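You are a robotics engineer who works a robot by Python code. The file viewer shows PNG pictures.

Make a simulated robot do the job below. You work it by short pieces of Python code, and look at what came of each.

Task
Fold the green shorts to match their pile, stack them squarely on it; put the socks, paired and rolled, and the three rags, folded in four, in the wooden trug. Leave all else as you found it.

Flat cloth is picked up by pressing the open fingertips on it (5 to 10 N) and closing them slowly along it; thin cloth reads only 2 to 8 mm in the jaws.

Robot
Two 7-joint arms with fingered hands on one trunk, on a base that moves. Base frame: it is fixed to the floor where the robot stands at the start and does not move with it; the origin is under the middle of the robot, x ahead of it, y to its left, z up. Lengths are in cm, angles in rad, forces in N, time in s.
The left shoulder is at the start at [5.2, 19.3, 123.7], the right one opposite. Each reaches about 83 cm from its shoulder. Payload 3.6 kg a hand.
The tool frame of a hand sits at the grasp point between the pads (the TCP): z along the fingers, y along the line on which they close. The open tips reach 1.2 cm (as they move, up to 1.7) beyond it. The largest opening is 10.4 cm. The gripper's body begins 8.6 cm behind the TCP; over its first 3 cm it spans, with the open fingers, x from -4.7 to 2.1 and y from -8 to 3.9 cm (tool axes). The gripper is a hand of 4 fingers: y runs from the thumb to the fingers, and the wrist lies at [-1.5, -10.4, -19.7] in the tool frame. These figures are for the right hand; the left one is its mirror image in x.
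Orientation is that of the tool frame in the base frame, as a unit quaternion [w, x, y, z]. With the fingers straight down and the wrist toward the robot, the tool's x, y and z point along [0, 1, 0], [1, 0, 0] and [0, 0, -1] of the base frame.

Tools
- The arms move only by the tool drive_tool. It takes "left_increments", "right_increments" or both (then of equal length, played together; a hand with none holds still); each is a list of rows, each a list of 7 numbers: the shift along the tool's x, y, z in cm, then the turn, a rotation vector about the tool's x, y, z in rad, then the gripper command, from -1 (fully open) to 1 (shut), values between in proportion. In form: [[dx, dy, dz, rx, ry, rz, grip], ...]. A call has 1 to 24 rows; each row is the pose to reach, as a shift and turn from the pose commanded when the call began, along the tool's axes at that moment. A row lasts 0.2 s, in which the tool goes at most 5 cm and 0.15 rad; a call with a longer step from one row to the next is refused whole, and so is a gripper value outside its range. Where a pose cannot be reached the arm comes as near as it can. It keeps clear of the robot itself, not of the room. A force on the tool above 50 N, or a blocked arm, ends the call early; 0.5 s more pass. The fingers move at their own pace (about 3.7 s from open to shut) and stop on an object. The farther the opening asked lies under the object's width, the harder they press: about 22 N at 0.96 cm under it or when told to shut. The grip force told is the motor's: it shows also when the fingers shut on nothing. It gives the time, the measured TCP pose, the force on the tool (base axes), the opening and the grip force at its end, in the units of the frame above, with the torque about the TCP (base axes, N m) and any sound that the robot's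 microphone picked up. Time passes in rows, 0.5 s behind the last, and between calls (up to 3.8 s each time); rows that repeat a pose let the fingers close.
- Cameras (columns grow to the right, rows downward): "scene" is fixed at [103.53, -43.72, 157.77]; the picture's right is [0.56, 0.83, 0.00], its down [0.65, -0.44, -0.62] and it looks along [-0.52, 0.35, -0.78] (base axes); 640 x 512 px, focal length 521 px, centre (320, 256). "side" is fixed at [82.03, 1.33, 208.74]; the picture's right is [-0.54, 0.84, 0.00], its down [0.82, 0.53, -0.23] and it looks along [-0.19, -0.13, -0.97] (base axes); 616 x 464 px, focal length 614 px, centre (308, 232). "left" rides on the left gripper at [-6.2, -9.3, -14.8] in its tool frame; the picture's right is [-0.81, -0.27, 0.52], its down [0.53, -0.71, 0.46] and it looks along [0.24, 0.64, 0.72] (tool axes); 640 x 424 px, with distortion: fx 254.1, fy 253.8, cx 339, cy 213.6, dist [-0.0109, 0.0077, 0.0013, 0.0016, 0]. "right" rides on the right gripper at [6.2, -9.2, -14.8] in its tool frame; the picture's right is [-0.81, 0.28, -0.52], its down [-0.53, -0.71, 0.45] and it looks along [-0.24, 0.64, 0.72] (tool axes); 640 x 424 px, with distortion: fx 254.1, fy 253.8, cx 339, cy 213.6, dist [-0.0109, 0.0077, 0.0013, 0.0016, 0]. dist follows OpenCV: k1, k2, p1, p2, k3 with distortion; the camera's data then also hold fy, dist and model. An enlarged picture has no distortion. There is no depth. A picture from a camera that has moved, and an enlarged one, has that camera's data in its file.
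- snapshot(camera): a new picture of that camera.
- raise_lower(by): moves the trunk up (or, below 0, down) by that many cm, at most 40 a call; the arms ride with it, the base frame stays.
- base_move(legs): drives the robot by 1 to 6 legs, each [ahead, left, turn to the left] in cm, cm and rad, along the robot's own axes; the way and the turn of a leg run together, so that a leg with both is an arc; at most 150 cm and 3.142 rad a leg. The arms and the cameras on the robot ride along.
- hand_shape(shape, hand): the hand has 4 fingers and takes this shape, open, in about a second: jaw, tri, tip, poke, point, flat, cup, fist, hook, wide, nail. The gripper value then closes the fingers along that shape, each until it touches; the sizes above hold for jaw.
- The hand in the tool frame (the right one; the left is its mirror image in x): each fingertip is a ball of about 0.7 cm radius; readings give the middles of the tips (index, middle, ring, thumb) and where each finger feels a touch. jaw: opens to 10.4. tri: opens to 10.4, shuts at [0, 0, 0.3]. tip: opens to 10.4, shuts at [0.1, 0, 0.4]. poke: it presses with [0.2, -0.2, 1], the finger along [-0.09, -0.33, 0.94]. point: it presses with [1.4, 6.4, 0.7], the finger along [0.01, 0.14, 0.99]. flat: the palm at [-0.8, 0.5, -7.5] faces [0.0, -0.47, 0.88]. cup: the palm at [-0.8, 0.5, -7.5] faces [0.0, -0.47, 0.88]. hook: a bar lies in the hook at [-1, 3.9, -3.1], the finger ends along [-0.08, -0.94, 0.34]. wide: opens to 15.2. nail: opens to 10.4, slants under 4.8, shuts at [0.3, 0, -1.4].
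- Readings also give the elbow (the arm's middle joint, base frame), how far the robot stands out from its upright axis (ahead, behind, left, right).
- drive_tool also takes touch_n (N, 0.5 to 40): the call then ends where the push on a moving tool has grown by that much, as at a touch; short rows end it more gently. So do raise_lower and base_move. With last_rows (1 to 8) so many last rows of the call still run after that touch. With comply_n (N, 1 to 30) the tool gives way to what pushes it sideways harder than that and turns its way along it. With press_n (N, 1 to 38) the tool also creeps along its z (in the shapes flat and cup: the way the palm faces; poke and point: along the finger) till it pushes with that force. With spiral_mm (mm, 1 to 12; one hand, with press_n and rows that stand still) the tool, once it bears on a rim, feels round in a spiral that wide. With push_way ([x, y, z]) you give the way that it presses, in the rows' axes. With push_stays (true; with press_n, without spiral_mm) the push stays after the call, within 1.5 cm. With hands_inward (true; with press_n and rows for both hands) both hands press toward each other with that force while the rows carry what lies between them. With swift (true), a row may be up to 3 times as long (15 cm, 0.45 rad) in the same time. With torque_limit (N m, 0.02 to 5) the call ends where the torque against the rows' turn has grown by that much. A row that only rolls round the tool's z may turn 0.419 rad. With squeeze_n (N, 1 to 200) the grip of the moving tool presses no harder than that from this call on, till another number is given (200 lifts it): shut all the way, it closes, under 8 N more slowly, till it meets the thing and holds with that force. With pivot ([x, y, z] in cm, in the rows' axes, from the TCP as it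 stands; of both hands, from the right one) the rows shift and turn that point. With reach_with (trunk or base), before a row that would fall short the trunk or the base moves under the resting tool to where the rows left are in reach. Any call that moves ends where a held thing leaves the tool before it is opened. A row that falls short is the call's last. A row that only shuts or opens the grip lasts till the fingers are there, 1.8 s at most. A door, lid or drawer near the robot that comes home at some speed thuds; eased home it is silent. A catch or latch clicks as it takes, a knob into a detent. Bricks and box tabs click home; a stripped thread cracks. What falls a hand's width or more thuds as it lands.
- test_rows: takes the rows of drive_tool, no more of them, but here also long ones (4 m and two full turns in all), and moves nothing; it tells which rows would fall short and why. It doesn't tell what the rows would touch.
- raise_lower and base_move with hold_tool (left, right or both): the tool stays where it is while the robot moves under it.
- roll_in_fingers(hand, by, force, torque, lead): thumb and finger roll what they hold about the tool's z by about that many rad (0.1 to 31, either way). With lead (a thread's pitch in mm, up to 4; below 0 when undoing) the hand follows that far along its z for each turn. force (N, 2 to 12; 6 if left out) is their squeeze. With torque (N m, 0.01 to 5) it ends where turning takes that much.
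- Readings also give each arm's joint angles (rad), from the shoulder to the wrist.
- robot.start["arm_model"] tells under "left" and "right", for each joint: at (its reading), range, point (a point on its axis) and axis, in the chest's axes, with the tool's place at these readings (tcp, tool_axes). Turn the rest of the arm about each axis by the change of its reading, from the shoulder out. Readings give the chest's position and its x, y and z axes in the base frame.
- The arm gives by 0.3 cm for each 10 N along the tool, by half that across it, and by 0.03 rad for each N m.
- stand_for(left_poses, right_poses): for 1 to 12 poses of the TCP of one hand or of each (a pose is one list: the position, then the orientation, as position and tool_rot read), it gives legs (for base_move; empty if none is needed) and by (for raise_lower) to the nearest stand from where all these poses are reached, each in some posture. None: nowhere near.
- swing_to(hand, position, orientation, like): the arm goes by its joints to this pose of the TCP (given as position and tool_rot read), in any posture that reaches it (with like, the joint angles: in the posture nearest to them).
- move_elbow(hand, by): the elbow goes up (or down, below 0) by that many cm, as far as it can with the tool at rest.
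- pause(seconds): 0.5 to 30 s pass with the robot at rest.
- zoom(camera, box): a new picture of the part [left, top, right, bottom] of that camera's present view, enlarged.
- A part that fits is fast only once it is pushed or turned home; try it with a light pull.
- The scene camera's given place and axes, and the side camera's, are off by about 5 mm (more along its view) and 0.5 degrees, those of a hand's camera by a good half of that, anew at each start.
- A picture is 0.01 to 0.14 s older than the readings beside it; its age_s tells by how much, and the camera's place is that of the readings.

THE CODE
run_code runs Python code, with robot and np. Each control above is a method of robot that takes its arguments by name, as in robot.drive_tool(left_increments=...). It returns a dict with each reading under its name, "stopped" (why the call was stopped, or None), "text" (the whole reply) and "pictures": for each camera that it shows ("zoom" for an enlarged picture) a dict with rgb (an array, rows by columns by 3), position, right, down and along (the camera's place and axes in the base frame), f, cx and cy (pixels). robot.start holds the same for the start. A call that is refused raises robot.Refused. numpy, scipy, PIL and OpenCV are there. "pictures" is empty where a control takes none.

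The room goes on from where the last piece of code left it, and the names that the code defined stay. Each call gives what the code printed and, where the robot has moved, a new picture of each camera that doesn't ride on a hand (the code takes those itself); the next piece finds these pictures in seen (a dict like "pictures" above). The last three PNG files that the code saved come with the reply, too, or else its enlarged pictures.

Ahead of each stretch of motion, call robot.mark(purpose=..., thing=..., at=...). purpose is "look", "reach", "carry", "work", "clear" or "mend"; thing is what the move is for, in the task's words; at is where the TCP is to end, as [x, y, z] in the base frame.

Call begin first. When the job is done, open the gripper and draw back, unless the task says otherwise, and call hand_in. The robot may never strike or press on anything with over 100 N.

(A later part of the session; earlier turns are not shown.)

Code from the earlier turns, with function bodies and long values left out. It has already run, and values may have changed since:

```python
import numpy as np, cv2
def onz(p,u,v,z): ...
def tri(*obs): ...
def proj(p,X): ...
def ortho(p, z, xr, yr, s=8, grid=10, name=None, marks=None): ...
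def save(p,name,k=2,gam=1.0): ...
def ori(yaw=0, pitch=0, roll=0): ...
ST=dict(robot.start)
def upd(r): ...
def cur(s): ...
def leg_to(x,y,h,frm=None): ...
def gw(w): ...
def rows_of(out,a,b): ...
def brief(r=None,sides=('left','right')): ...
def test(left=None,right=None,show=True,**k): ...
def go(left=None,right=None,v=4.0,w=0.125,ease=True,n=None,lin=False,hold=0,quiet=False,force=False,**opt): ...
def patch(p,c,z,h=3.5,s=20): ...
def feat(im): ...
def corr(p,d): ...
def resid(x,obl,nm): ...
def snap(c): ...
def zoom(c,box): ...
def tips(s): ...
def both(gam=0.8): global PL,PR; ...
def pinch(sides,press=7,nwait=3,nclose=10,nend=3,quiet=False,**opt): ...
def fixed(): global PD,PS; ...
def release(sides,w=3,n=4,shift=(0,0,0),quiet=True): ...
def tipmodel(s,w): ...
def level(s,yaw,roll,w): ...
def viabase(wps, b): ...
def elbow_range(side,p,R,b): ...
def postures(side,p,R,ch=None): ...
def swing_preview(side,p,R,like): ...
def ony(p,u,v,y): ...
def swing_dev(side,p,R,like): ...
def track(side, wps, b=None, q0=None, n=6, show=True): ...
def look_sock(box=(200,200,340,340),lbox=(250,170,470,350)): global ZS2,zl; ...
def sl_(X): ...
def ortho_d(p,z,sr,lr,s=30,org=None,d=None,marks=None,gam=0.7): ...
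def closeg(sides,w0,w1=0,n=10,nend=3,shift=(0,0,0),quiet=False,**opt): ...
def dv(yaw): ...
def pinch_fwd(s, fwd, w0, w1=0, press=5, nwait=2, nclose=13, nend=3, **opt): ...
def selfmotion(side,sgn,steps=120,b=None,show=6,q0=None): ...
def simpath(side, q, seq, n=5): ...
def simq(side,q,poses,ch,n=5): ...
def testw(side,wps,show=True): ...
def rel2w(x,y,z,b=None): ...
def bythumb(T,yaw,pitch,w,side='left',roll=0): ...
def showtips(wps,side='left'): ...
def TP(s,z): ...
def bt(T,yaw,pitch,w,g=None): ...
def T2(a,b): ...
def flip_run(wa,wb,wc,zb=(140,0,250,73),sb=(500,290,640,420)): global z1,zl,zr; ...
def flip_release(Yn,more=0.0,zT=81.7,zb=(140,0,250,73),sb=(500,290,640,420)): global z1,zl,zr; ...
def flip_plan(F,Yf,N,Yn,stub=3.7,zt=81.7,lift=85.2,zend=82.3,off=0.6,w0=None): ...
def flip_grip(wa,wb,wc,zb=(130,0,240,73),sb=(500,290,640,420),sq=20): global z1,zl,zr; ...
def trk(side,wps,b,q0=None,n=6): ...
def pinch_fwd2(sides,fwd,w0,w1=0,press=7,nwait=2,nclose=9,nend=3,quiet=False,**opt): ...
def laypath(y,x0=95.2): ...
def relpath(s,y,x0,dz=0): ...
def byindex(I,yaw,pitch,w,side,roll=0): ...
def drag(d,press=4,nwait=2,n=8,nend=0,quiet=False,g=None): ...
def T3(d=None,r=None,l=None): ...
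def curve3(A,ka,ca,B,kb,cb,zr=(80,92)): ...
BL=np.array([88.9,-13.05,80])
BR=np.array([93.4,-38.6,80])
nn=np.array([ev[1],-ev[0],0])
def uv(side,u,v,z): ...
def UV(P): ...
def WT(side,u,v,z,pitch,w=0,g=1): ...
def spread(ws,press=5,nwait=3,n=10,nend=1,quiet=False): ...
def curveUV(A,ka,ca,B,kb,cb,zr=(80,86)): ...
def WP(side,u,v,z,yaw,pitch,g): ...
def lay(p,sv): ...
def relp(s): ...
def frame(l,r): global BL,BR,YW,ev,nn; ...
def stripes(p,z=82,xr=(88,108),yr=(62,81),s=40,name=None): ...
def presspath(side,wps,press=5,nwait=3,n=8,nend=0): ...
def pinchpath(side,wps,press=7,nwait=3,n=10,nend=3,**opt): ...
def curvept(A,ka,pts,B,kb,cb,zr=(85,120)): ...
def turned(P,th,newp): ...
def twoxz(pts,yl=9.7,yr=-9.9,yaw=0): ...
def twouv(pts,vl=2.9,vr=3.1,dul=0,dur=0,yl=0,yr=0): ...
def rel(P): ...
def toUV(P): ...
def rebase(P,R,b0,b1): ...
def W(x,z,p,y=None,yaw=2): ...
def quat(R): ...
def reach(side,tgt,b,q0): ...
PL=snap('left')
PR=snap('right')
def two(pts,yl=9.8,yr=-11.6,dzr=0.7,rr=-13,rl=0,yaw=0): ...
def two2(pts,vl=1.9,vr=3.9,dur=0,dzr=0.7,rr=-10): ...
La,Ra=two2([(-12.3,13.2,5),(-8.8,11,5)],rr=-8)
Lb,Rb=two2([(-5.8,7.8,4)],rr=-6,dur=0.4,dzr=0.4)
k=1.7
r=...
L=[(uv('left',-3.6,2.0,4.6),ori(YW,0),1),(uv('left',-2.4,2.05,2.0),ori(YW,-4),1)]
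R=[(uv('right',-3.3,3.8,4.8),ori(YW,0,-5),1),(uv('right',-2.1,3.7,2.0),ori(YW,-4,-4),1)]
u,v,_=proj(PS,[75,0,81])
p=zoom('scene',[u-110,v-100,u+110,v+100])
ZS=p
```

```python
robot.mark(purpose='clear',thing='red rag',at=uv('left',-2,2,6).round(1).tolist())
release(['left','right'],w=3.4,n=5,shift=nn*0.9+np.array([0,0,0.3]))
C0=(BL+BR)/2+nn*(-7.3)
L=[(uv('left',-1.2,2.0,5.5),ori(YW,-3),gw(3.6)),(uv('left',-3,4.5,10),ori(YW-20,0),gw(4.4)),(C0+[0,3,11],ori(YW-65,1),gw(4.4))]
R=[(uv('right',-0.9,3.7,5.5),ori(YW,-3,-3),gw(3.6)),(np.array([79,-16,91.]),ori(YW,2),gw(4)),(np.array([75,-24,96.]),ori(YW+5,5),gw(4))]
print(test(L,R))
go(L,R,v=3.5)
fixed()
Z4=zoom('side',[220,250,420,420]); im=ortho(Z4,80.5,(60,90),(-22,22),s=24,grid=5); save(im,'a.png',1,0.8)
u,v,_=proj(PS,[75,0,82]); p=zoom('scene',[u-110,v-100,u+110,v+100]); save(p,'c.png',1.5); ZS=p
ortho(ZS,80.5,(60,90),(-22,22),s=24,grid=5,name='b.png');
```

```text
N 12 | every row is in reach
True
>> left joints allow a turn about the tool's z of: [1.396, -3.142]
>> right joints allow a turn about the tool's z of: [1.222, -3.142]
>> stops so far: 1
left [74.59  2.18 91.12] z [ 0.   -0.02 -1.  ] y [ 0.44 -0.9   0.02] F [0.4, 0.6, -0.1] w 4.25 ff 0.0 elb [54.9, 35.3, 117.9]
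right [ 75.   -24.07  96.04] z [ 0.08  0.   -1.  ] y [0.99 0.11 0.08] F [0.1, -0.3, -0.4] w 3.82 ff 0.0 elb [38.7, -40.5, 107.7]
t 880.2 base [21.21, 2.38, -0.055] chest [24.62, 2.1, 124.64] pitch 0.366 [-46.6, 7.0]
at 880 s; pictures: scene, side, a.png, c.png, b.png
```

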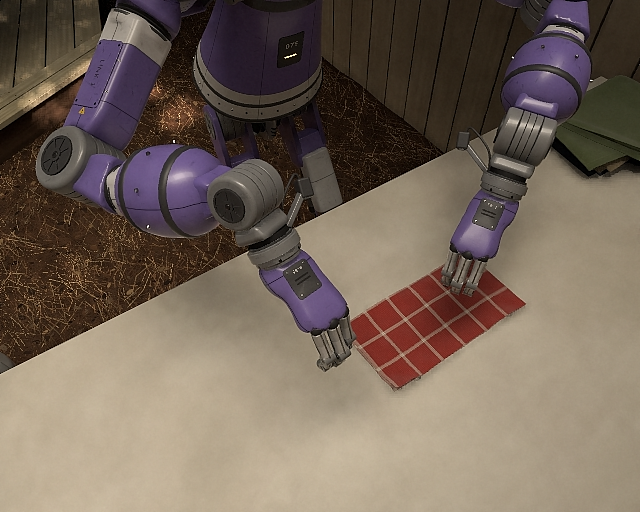

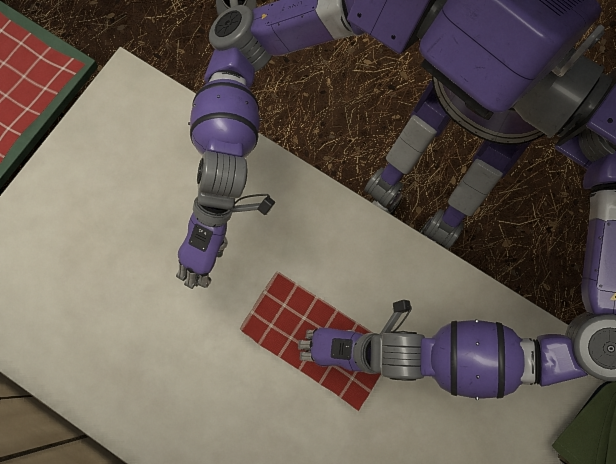

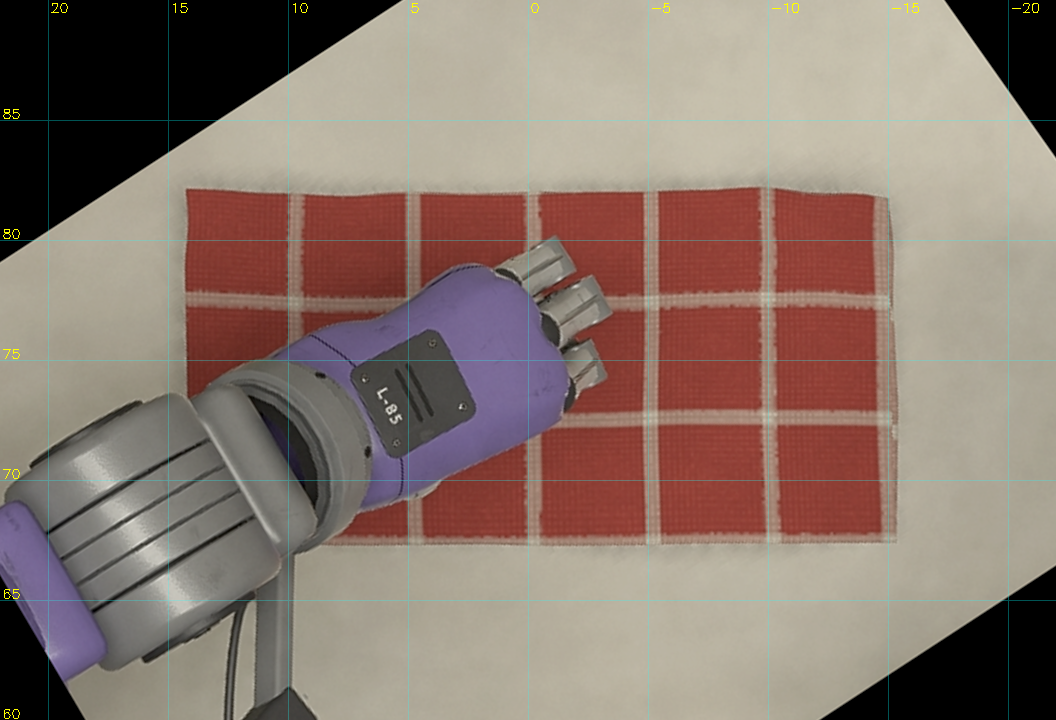

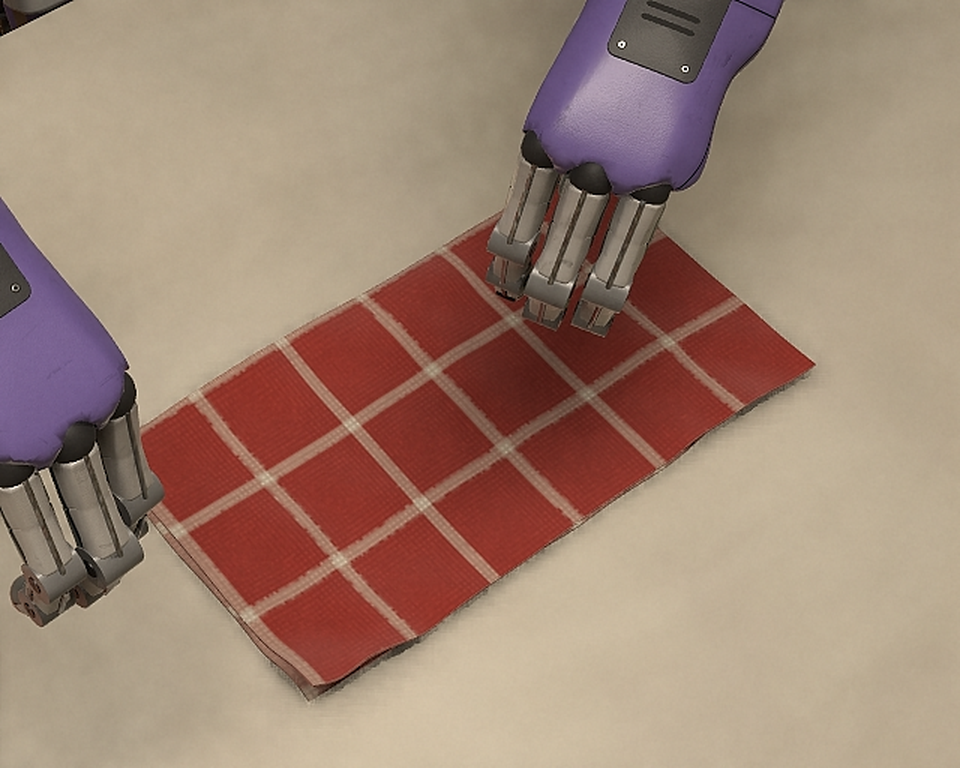

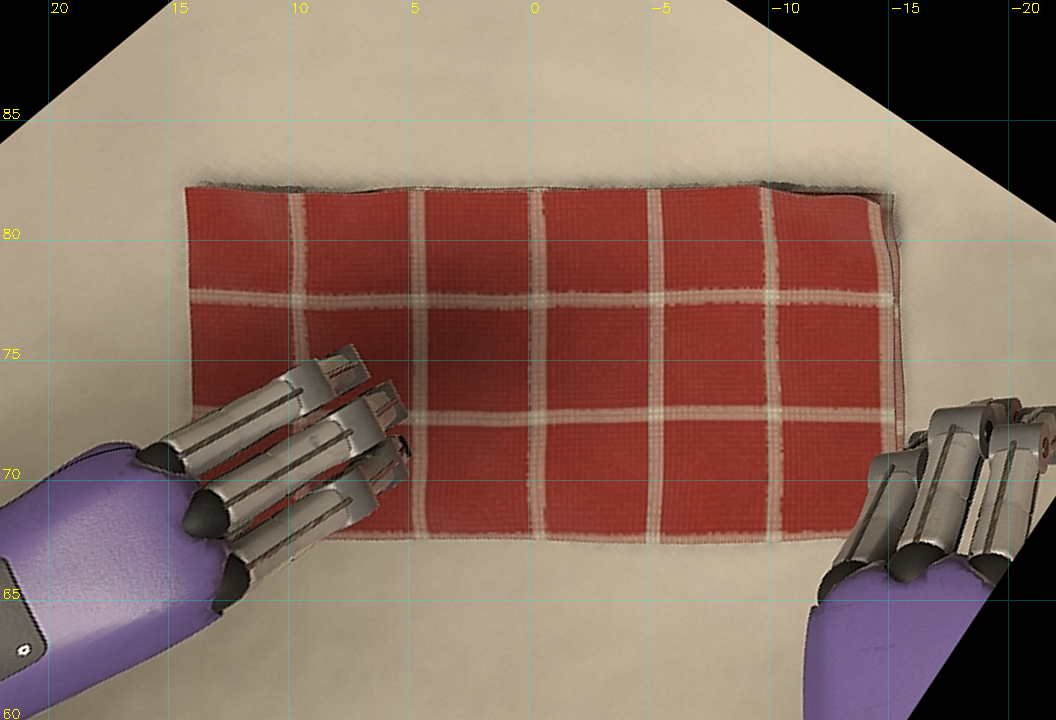

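```python
P=np.array([74.6,-0.3,81.75]); Ro=ori(-90,0.5)
robot.mark(purpose='reach',thing='red rag',at=P.tolist())
go([(P+[0,0.6,4],ori(-86,0.5),gw(4.4)),(P,Ro,gw(4.4))],v=2.5)
robot.mark(purpose='work',thing='red rag',at=P.tolist())
pinch(['left'],press=8,squeeze_n=17)
both()
u,v,_=proj(PS,[75,0,82]); p=zoom('scene',[u-110,v-100,u+110,v+100]); save(p,'c.png',1.5); ZS=p
```

```text
>> left joints allow a turn about the tool's z of: [0.524, -0.349]
>> stops so far: 1
left [74.61 -0.31 81.76] z [-0.   -0.01 -1.  ] y [ 0.   -1.    0.01] F [0.4, 0.4, -0.4] w 4.25 ff 0.1 elb [55.3, 28.0, 111.0]
t 881.7 base [21.21, 2.38, -0.055] chest [24.63, 2.1, 124.66] pitch 0.366 [-46.6, 7.0]
>> left_mean force: [-0.11, 0.67, 7.06]
>> right_mean force: [0.18, -0.12, -0.22]
>> left joints allow a turn about the tool's z of: [0.524, -0.349]
>> stops so far: 1
left [74.71 -0.36 81.15] z [ 0.   -0.02 -1.  ] y [ 0.01 -1.    0.02] F [0.5, 1.6, 9.2] w 1.01 ff 17.0 elb [55.2, 27.6, 110.6]
t 886.4 base [21.21, 2.38, -0.055] chest [24.55, 2.12, 124.66] pitch 0.366 [-46.6, 7.0]
at 886 s; pictures: scene, side, a.png, b.png, c.png
```

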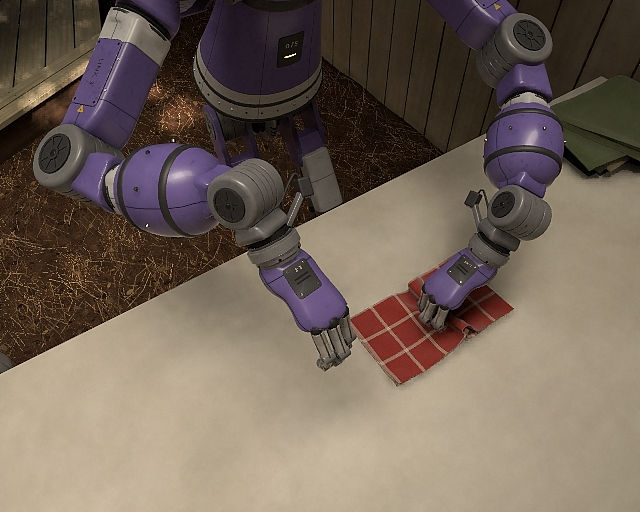

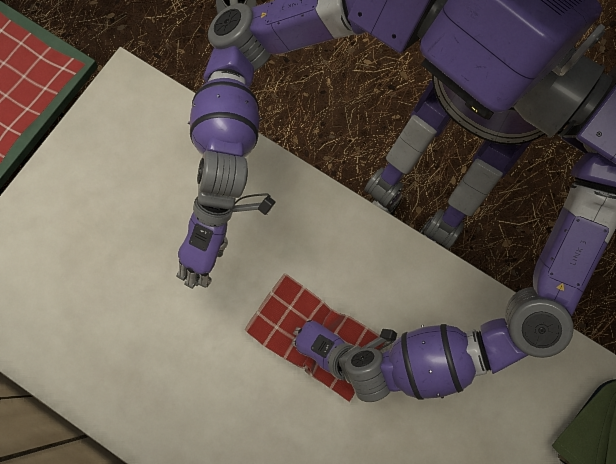

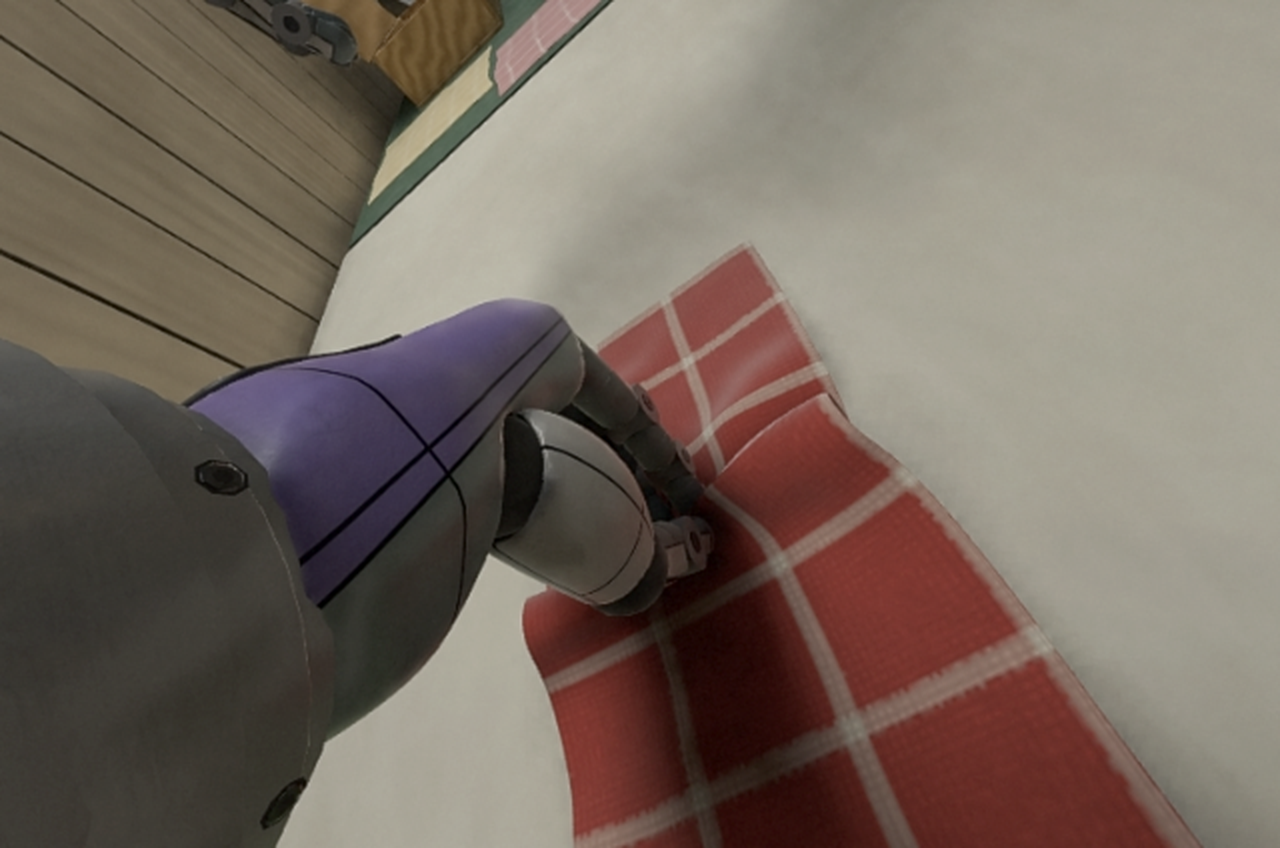

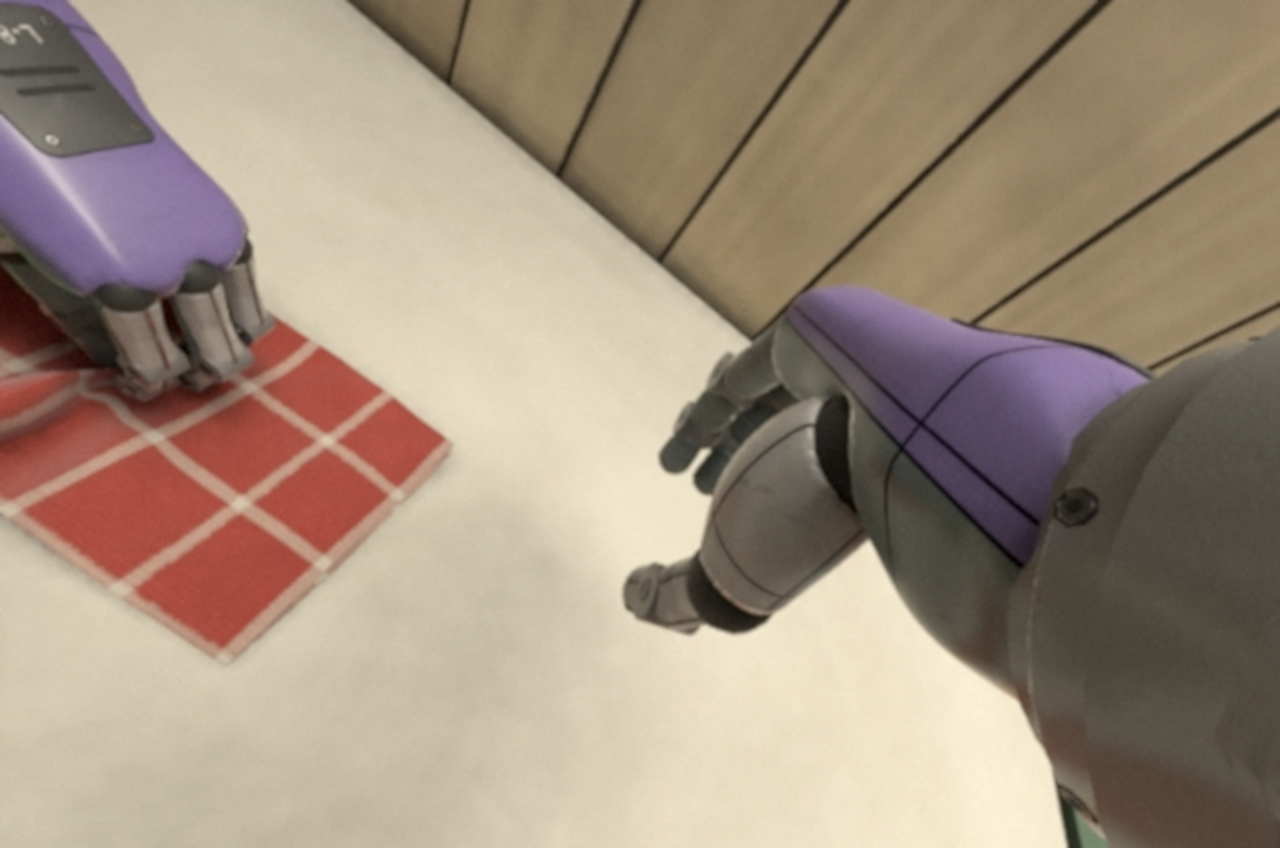

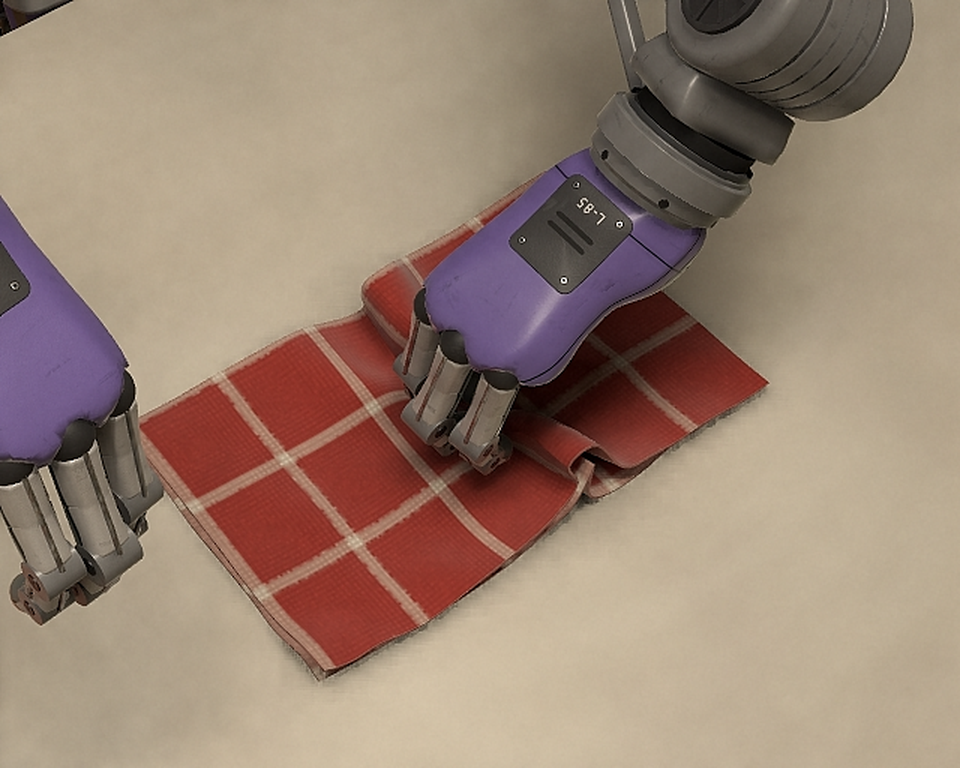

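```python
print(ST['left_joint angles'])
W1=[(np.array([74.7,-0.3,86]),ori(-90,0.5),1),(np.array([74.7,0,93]),ori(-90,0),1),(np.array([74.7,0.6,99.5]),ori(-88,0),1)]
b0=(33.1,8.2,-0.148); b1=ST['robot x, y, heading']
Lp,Lr=rebase((80.5,37,107.3),ori(-2,-8),b0,b1); Rp,Rr=rebase((93,10.5,98.5),ori(55,5),b0,b1); print(Lp,Rp)
L=[(np.array([72.5,11,103.5]),ori(-55,-3),1),(np.array([68.5,24,106.3]),ori(-22,-6),1),(Lp,Lr,1)]
track('left',W1+L); print(test(W1+L))
robot.mark(purpose='work',thing='red rag',at=[74.7,0.6,99.5])
go(W1,v=2.5)
both()
u,v,_=proj(PS,[75,0,91]); p=zoom('scene',[u-90,v-80,u+90,v+80]); save(p,'c.png',1.5); ZS=p
```

```text
[1.477, 0.349, -1.532, 1.038, 1.864, -0.845, -1.096]
[ 65.73062564  35.45739247 107.3       ] [80.6375573  10.23273412 98.5       ]
[75. -0. 86.] err 0.0 [ 1.57  0.41 -1.55  1.17  1.85 -0.88 -0.97] elb [ 56.  29. 113.] marg 0.81
[75.  0. 93.] err 0.0 [ 1.69  0.47 -1.54  1.31  1.85 -0.96 -0.84] elb [ 56.  31. 117.] marg 0.87
[ 75.   1. 100.] err 0.0 [ 1.8   0.52 -1.51  1.4   1.87 -1.03 -0.72] elb [ 56.  33. 120.] marg 0.92
[ 72.  11. 104.] err 0.0 [ 1.97  0.89 -1.62  1.85  1.55 -0.95  0.06] elb [ 51.  42. 125.] marg 0.67
[ 68.  24. 106.] err 0.0 [ 2.09  1.26 -1.64  2.11  1.36 -1.15  0.58] elb [ 41.  49. 126.] marg 0.4
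[ 66.  35. 107.] err 0.0 [ 2.13  1.51 -1.62  2.12  1.32 -1.31  0.75] elb [ 34.  52. 125.] marg 0.39
N 20 | every row is in reach
True
>> left joints allow a turn about the tool's z of: [1.222, -3.665]
>> stops so far: 1
left [74.6   0.61 98.99] z [ 0.  0. -1.] y [ 0.03 -1.   -0.  ] F [0.4, 0.9, -0.6] w 0.61 ff 16.7 elb [56.5, 32.6, 120.1]
t 889.1 base [21.21, 2.38, -0.055] chest [24.65, 2.1, 124.58] pitch 0.368 [-46.6, 7.0]
at 890 s; pictures: scene, side, a.png, b.png, c.png
```

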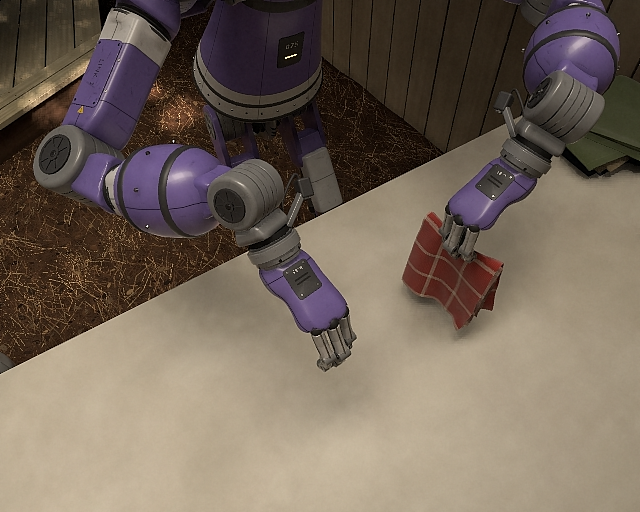

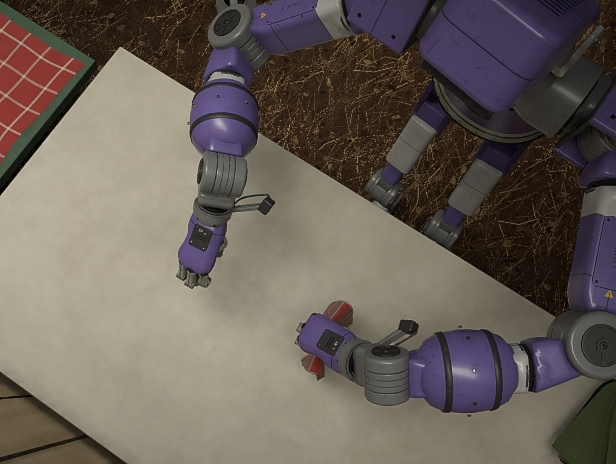

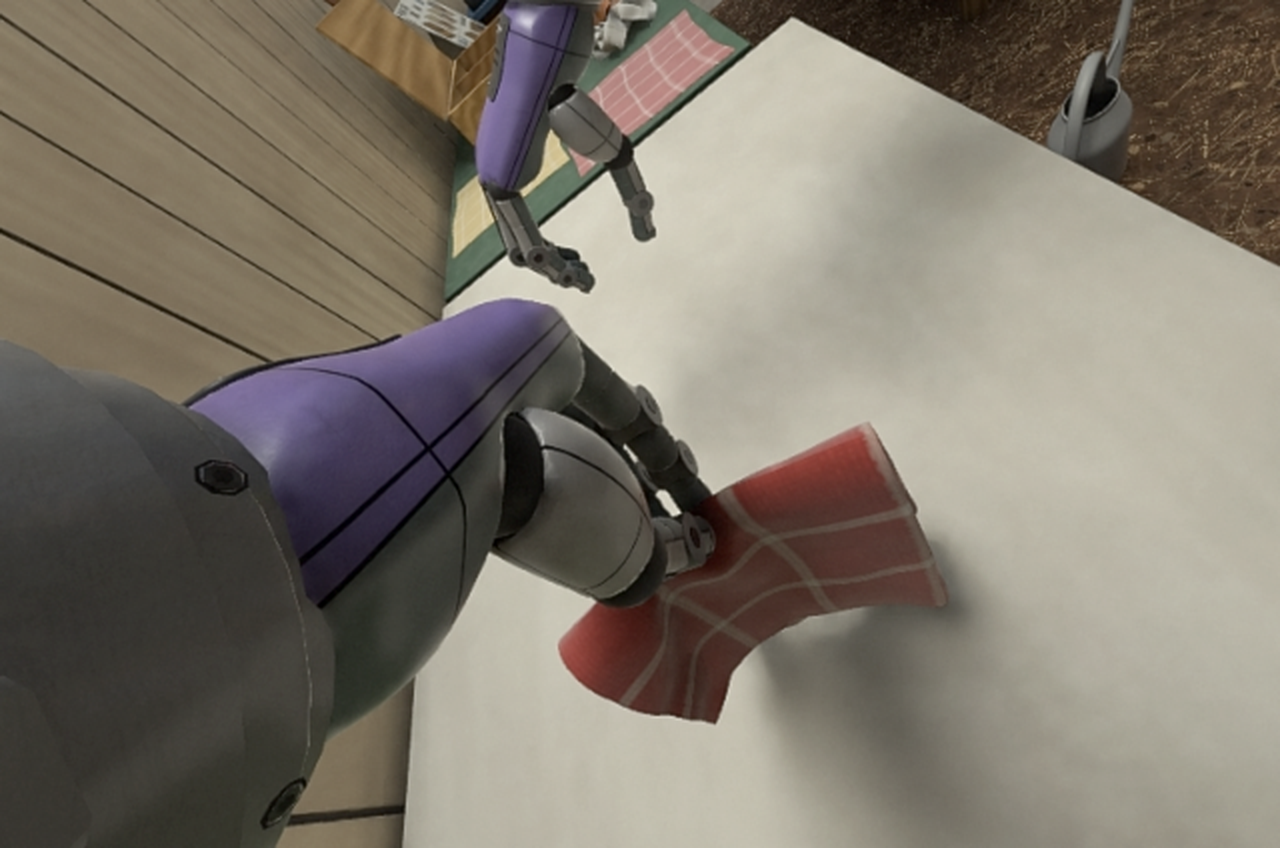

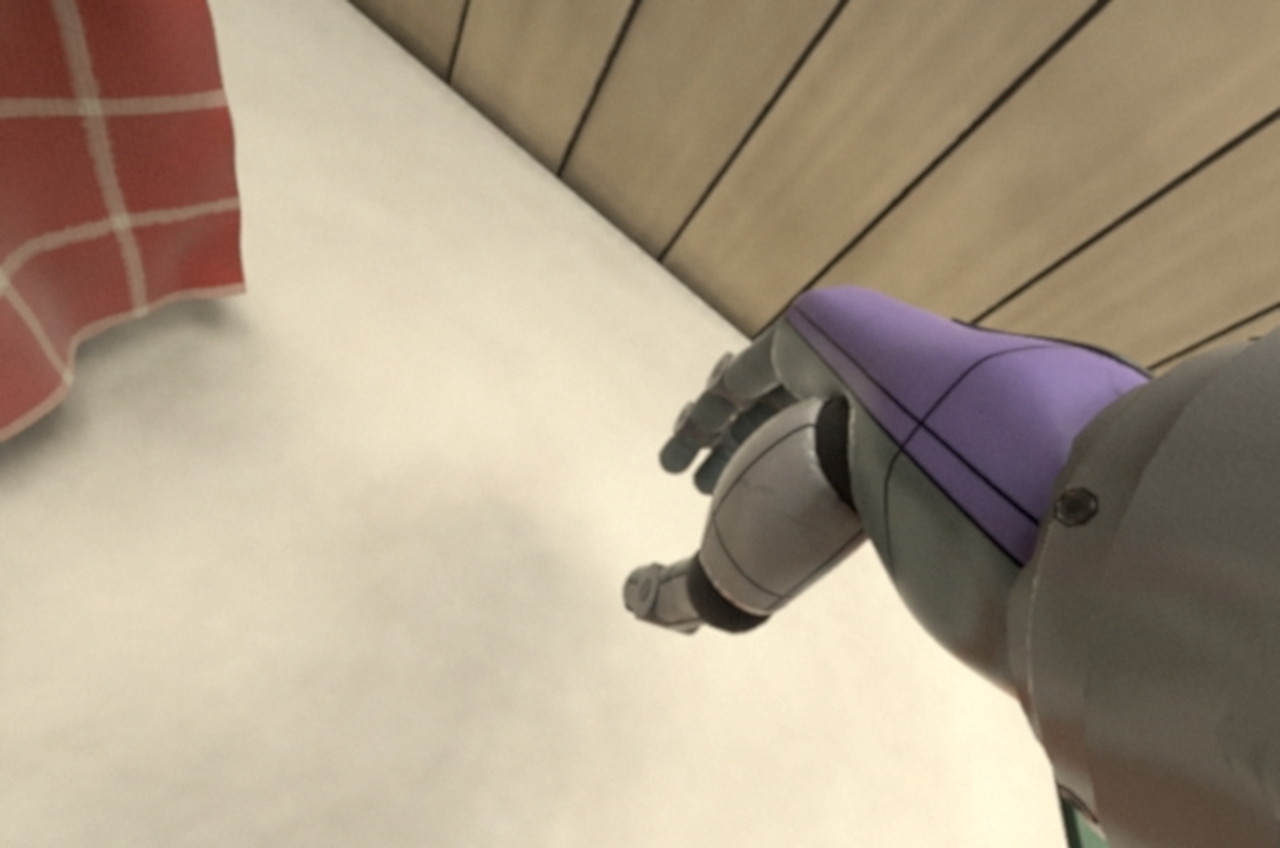

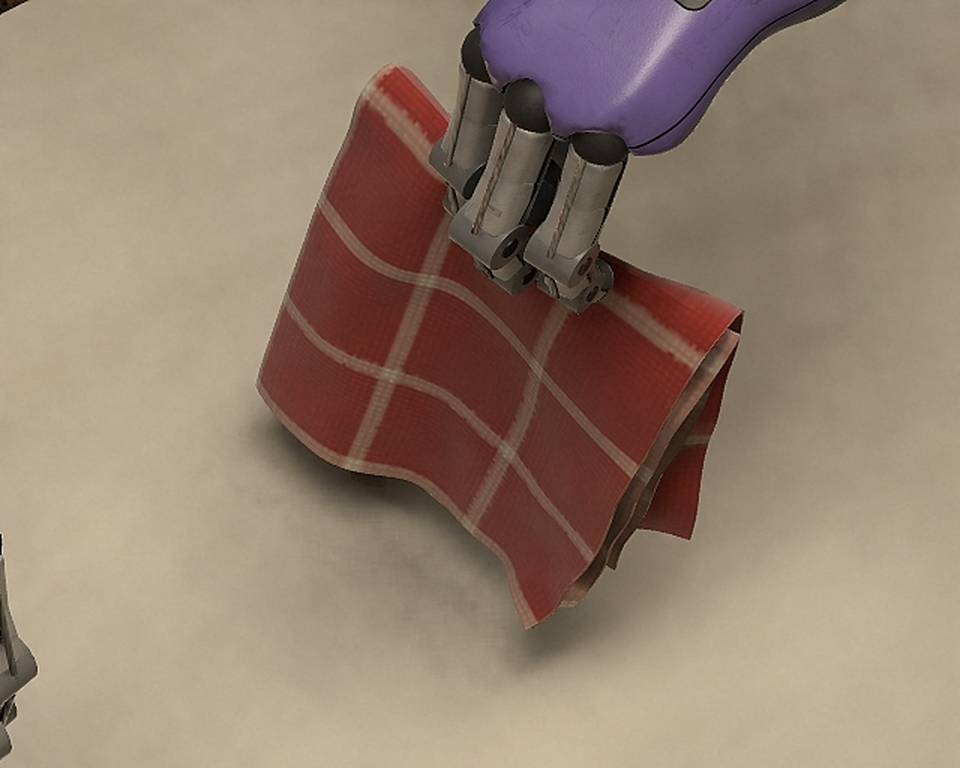

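```python
R=[(np.array([76,-15,97.]),ori(25,5),gw(4)),(np.array([78,-2,98.]),ori(45,5),gw(4)),(Rp,Rr,gw(4))]
print(test(L,R))
robot.mark(purpose='carry',thing='red rag',at=[81.3,69.5,107.3])
go(L,R,v=3.6,w=0.11)
r=upd(robot.base_move(legs=[leg_to(33.7,40.4,-0.148)])); brief(r,('left','right')); print(r['stopped'])
both()
```

```text
N 15 | every row is in reach
True
>> left joints allow a turn about the tool's z of: [3.316, -2.443]
>> right joints allow a turn about the tool's z of: [2.094, -0.698]
>> stops so far: 1
left [ 65.61  35.37 107.33] z [-0.14 -0.01 -0.99] y [ 0.99  0.06 -0.14] F [0.1, 0.5, -0.5] w 0.61 ff 17.0 elb [33.89, 51.9, 124.5]
right [80.57 10.25 98.63] z [ 0.04  0.08 -1.  ] y [0.49 0.87 0.09] F [0.1, 0.0, -0.5] w 3.82 ff 0.0 elb [53.9, -18.7, 110.8]
t 895.5 base [21.21, 2.38, -0.055] chest [24.67, 2.1, 124.58] pitch 0.368 [-46.6, 7.0]
>> stops so far: 1
left [ 80.62  68.29 107.33] z [-0.14  0.01 -0.99] y [ 0.99 -0.03 -0.14] F [0.3, 0.5, -0.3] w 0.43 ff 17.5 elb [50.6, 87.7, 124.5]
right [93.21 41.9  98.64] z [ 0.05  0.07 -1.  ] y [0.57 0.82 0.09] F [0.1, -0.1, -0.2] w 3.82 ff 0.0 elb [64.0, 15.5, 110.8]
t 899.6 base [33.69, 39.14, -0.146] chest [36.82, 38.89, 124.58] pitch 0.368 [-46.6, 7.0]
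None
at 900 s; pictures: scene, side, a.png, b.png
```

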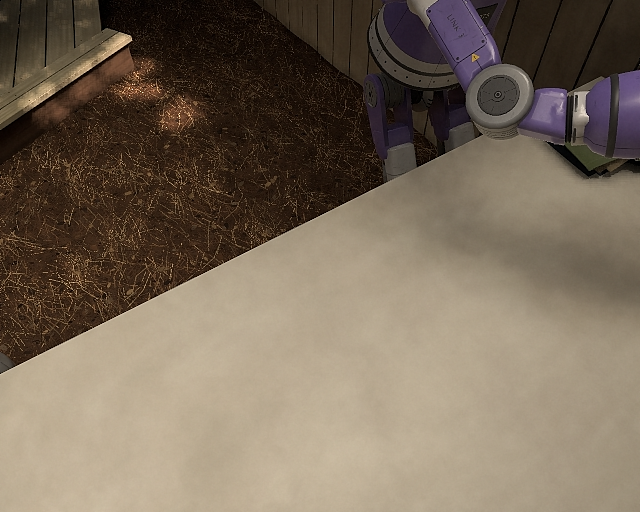

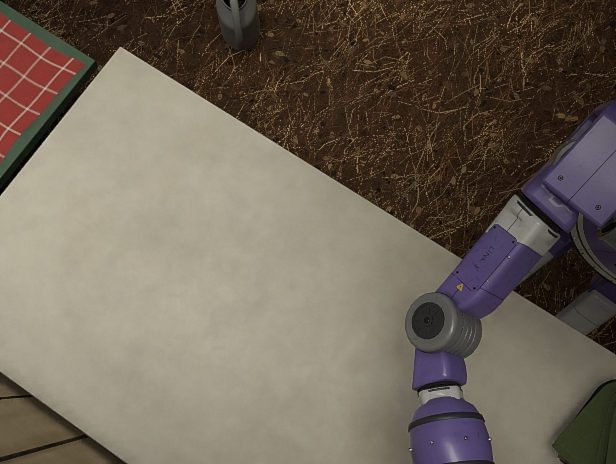

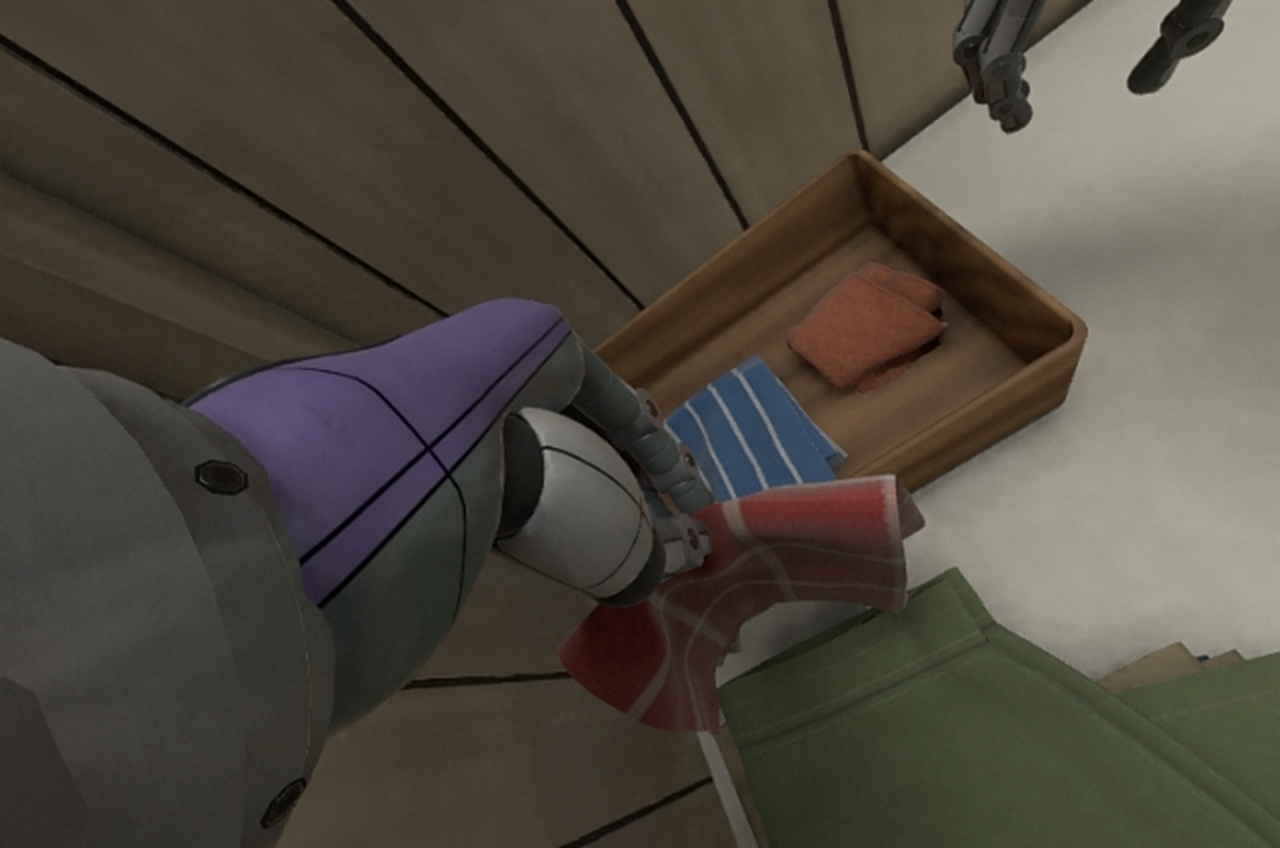

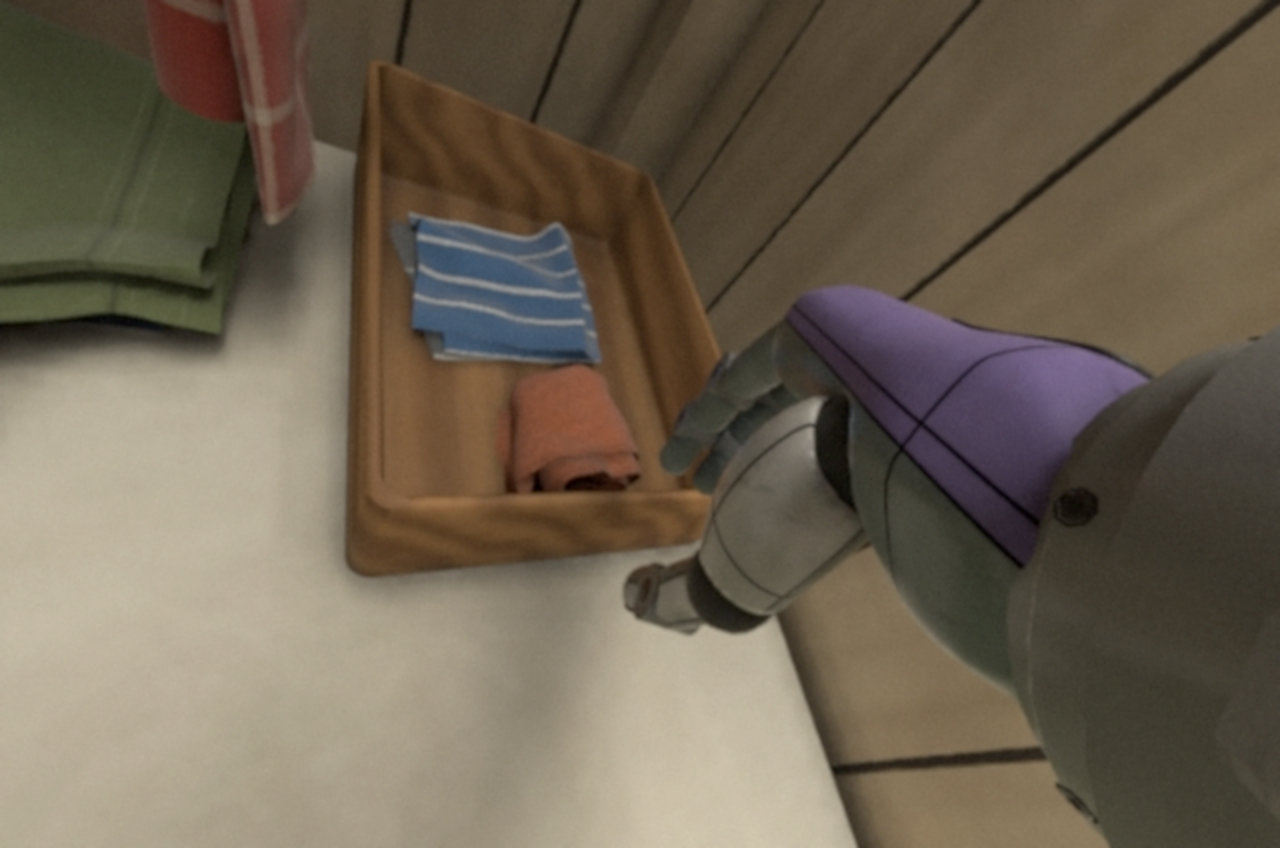

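```python
print(tri((PL,925/2,523/2),(PR,272/2,222/2)))
ZL=zoom('left',[270,220,480,380]); save(ZL,'a.png',1.8,0.6)
ZR=zoom('right',[50,0,200,120]); save(ZR,'b.png',1.6,0.6)
print(tips('left'))
```

```text
(array([80.32, 60.77, 91.2 ]), [0.26, 0.26])
[[ 81.55  67.48 106.74]
 [ 81.53  69.25 106.91]
 [ 81.19  71.07 107.26]
 [ 80.31  68.31 107.25]]
at 901 s; pictures: a.png, b.png
```

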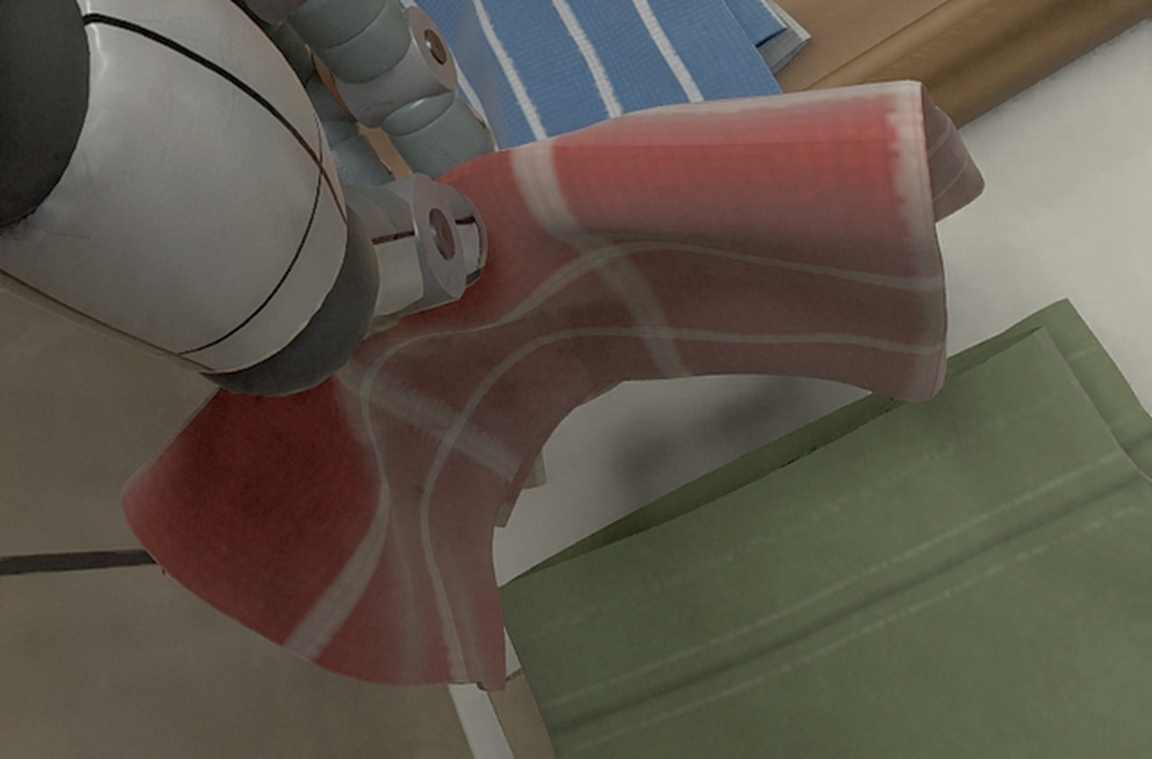

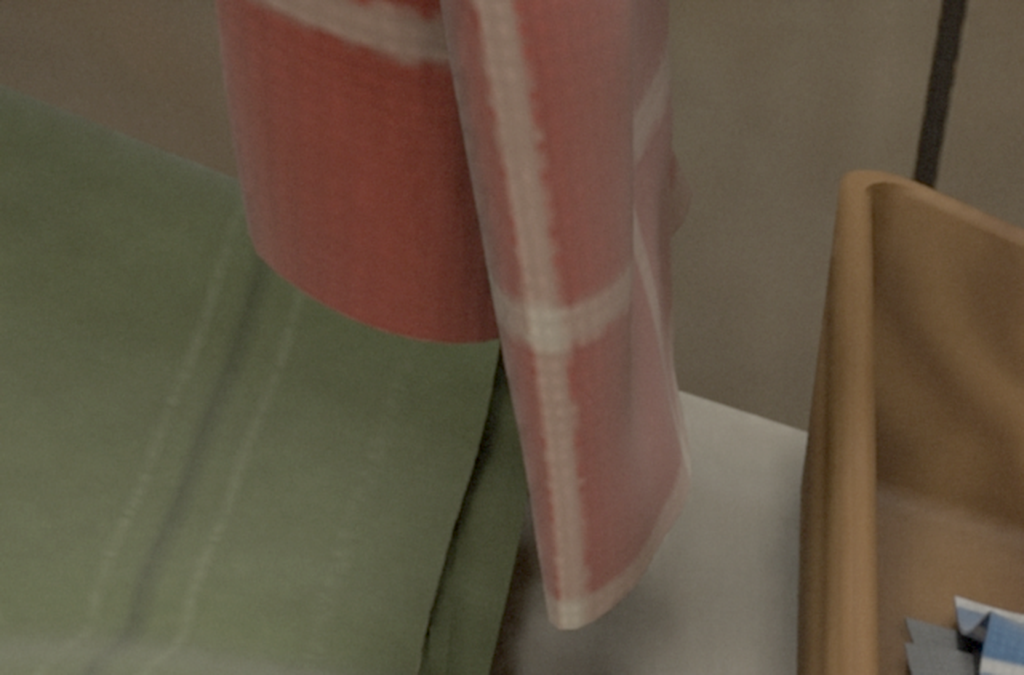

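```python
Y0=70.0
wp=[W(80.5,104.7,-10,y=69.3),W(82,102,-12),W(87.3,100.8,-16),W(92.3,97.8,-20),W(94.8,93.5,-20),W(95.8,90,-18)]
robot.mark(purpose='carry',thing='red rag',at=[95.8,70,90])
go(wp,v=2.0)
both()
p=zoom('right',[150,20,350,220]); save(p,'c.png',1.6,0.7); ZR=p
```

```text
>> left joints allow a turn about the tool's z of: [0.698, -1.396]
>> stops so far: 1
left [95.84 70.05 89.94] z [-0.31 -0.01 -0.95] y [ 0.95  0.03 -0.31] F [0.3, 0.5, 0.0] w 0.41 ff 16.8 elb [64.9, 78.2, 119.5]
t 904.8 base [33.7, 39.16, -0.146] chest [36.92, 38.95, 124.41] pitch 0.372 [-46.6, 7.0]
at 905 s; pictures: scene, side, a.png, b.png, c.png
```

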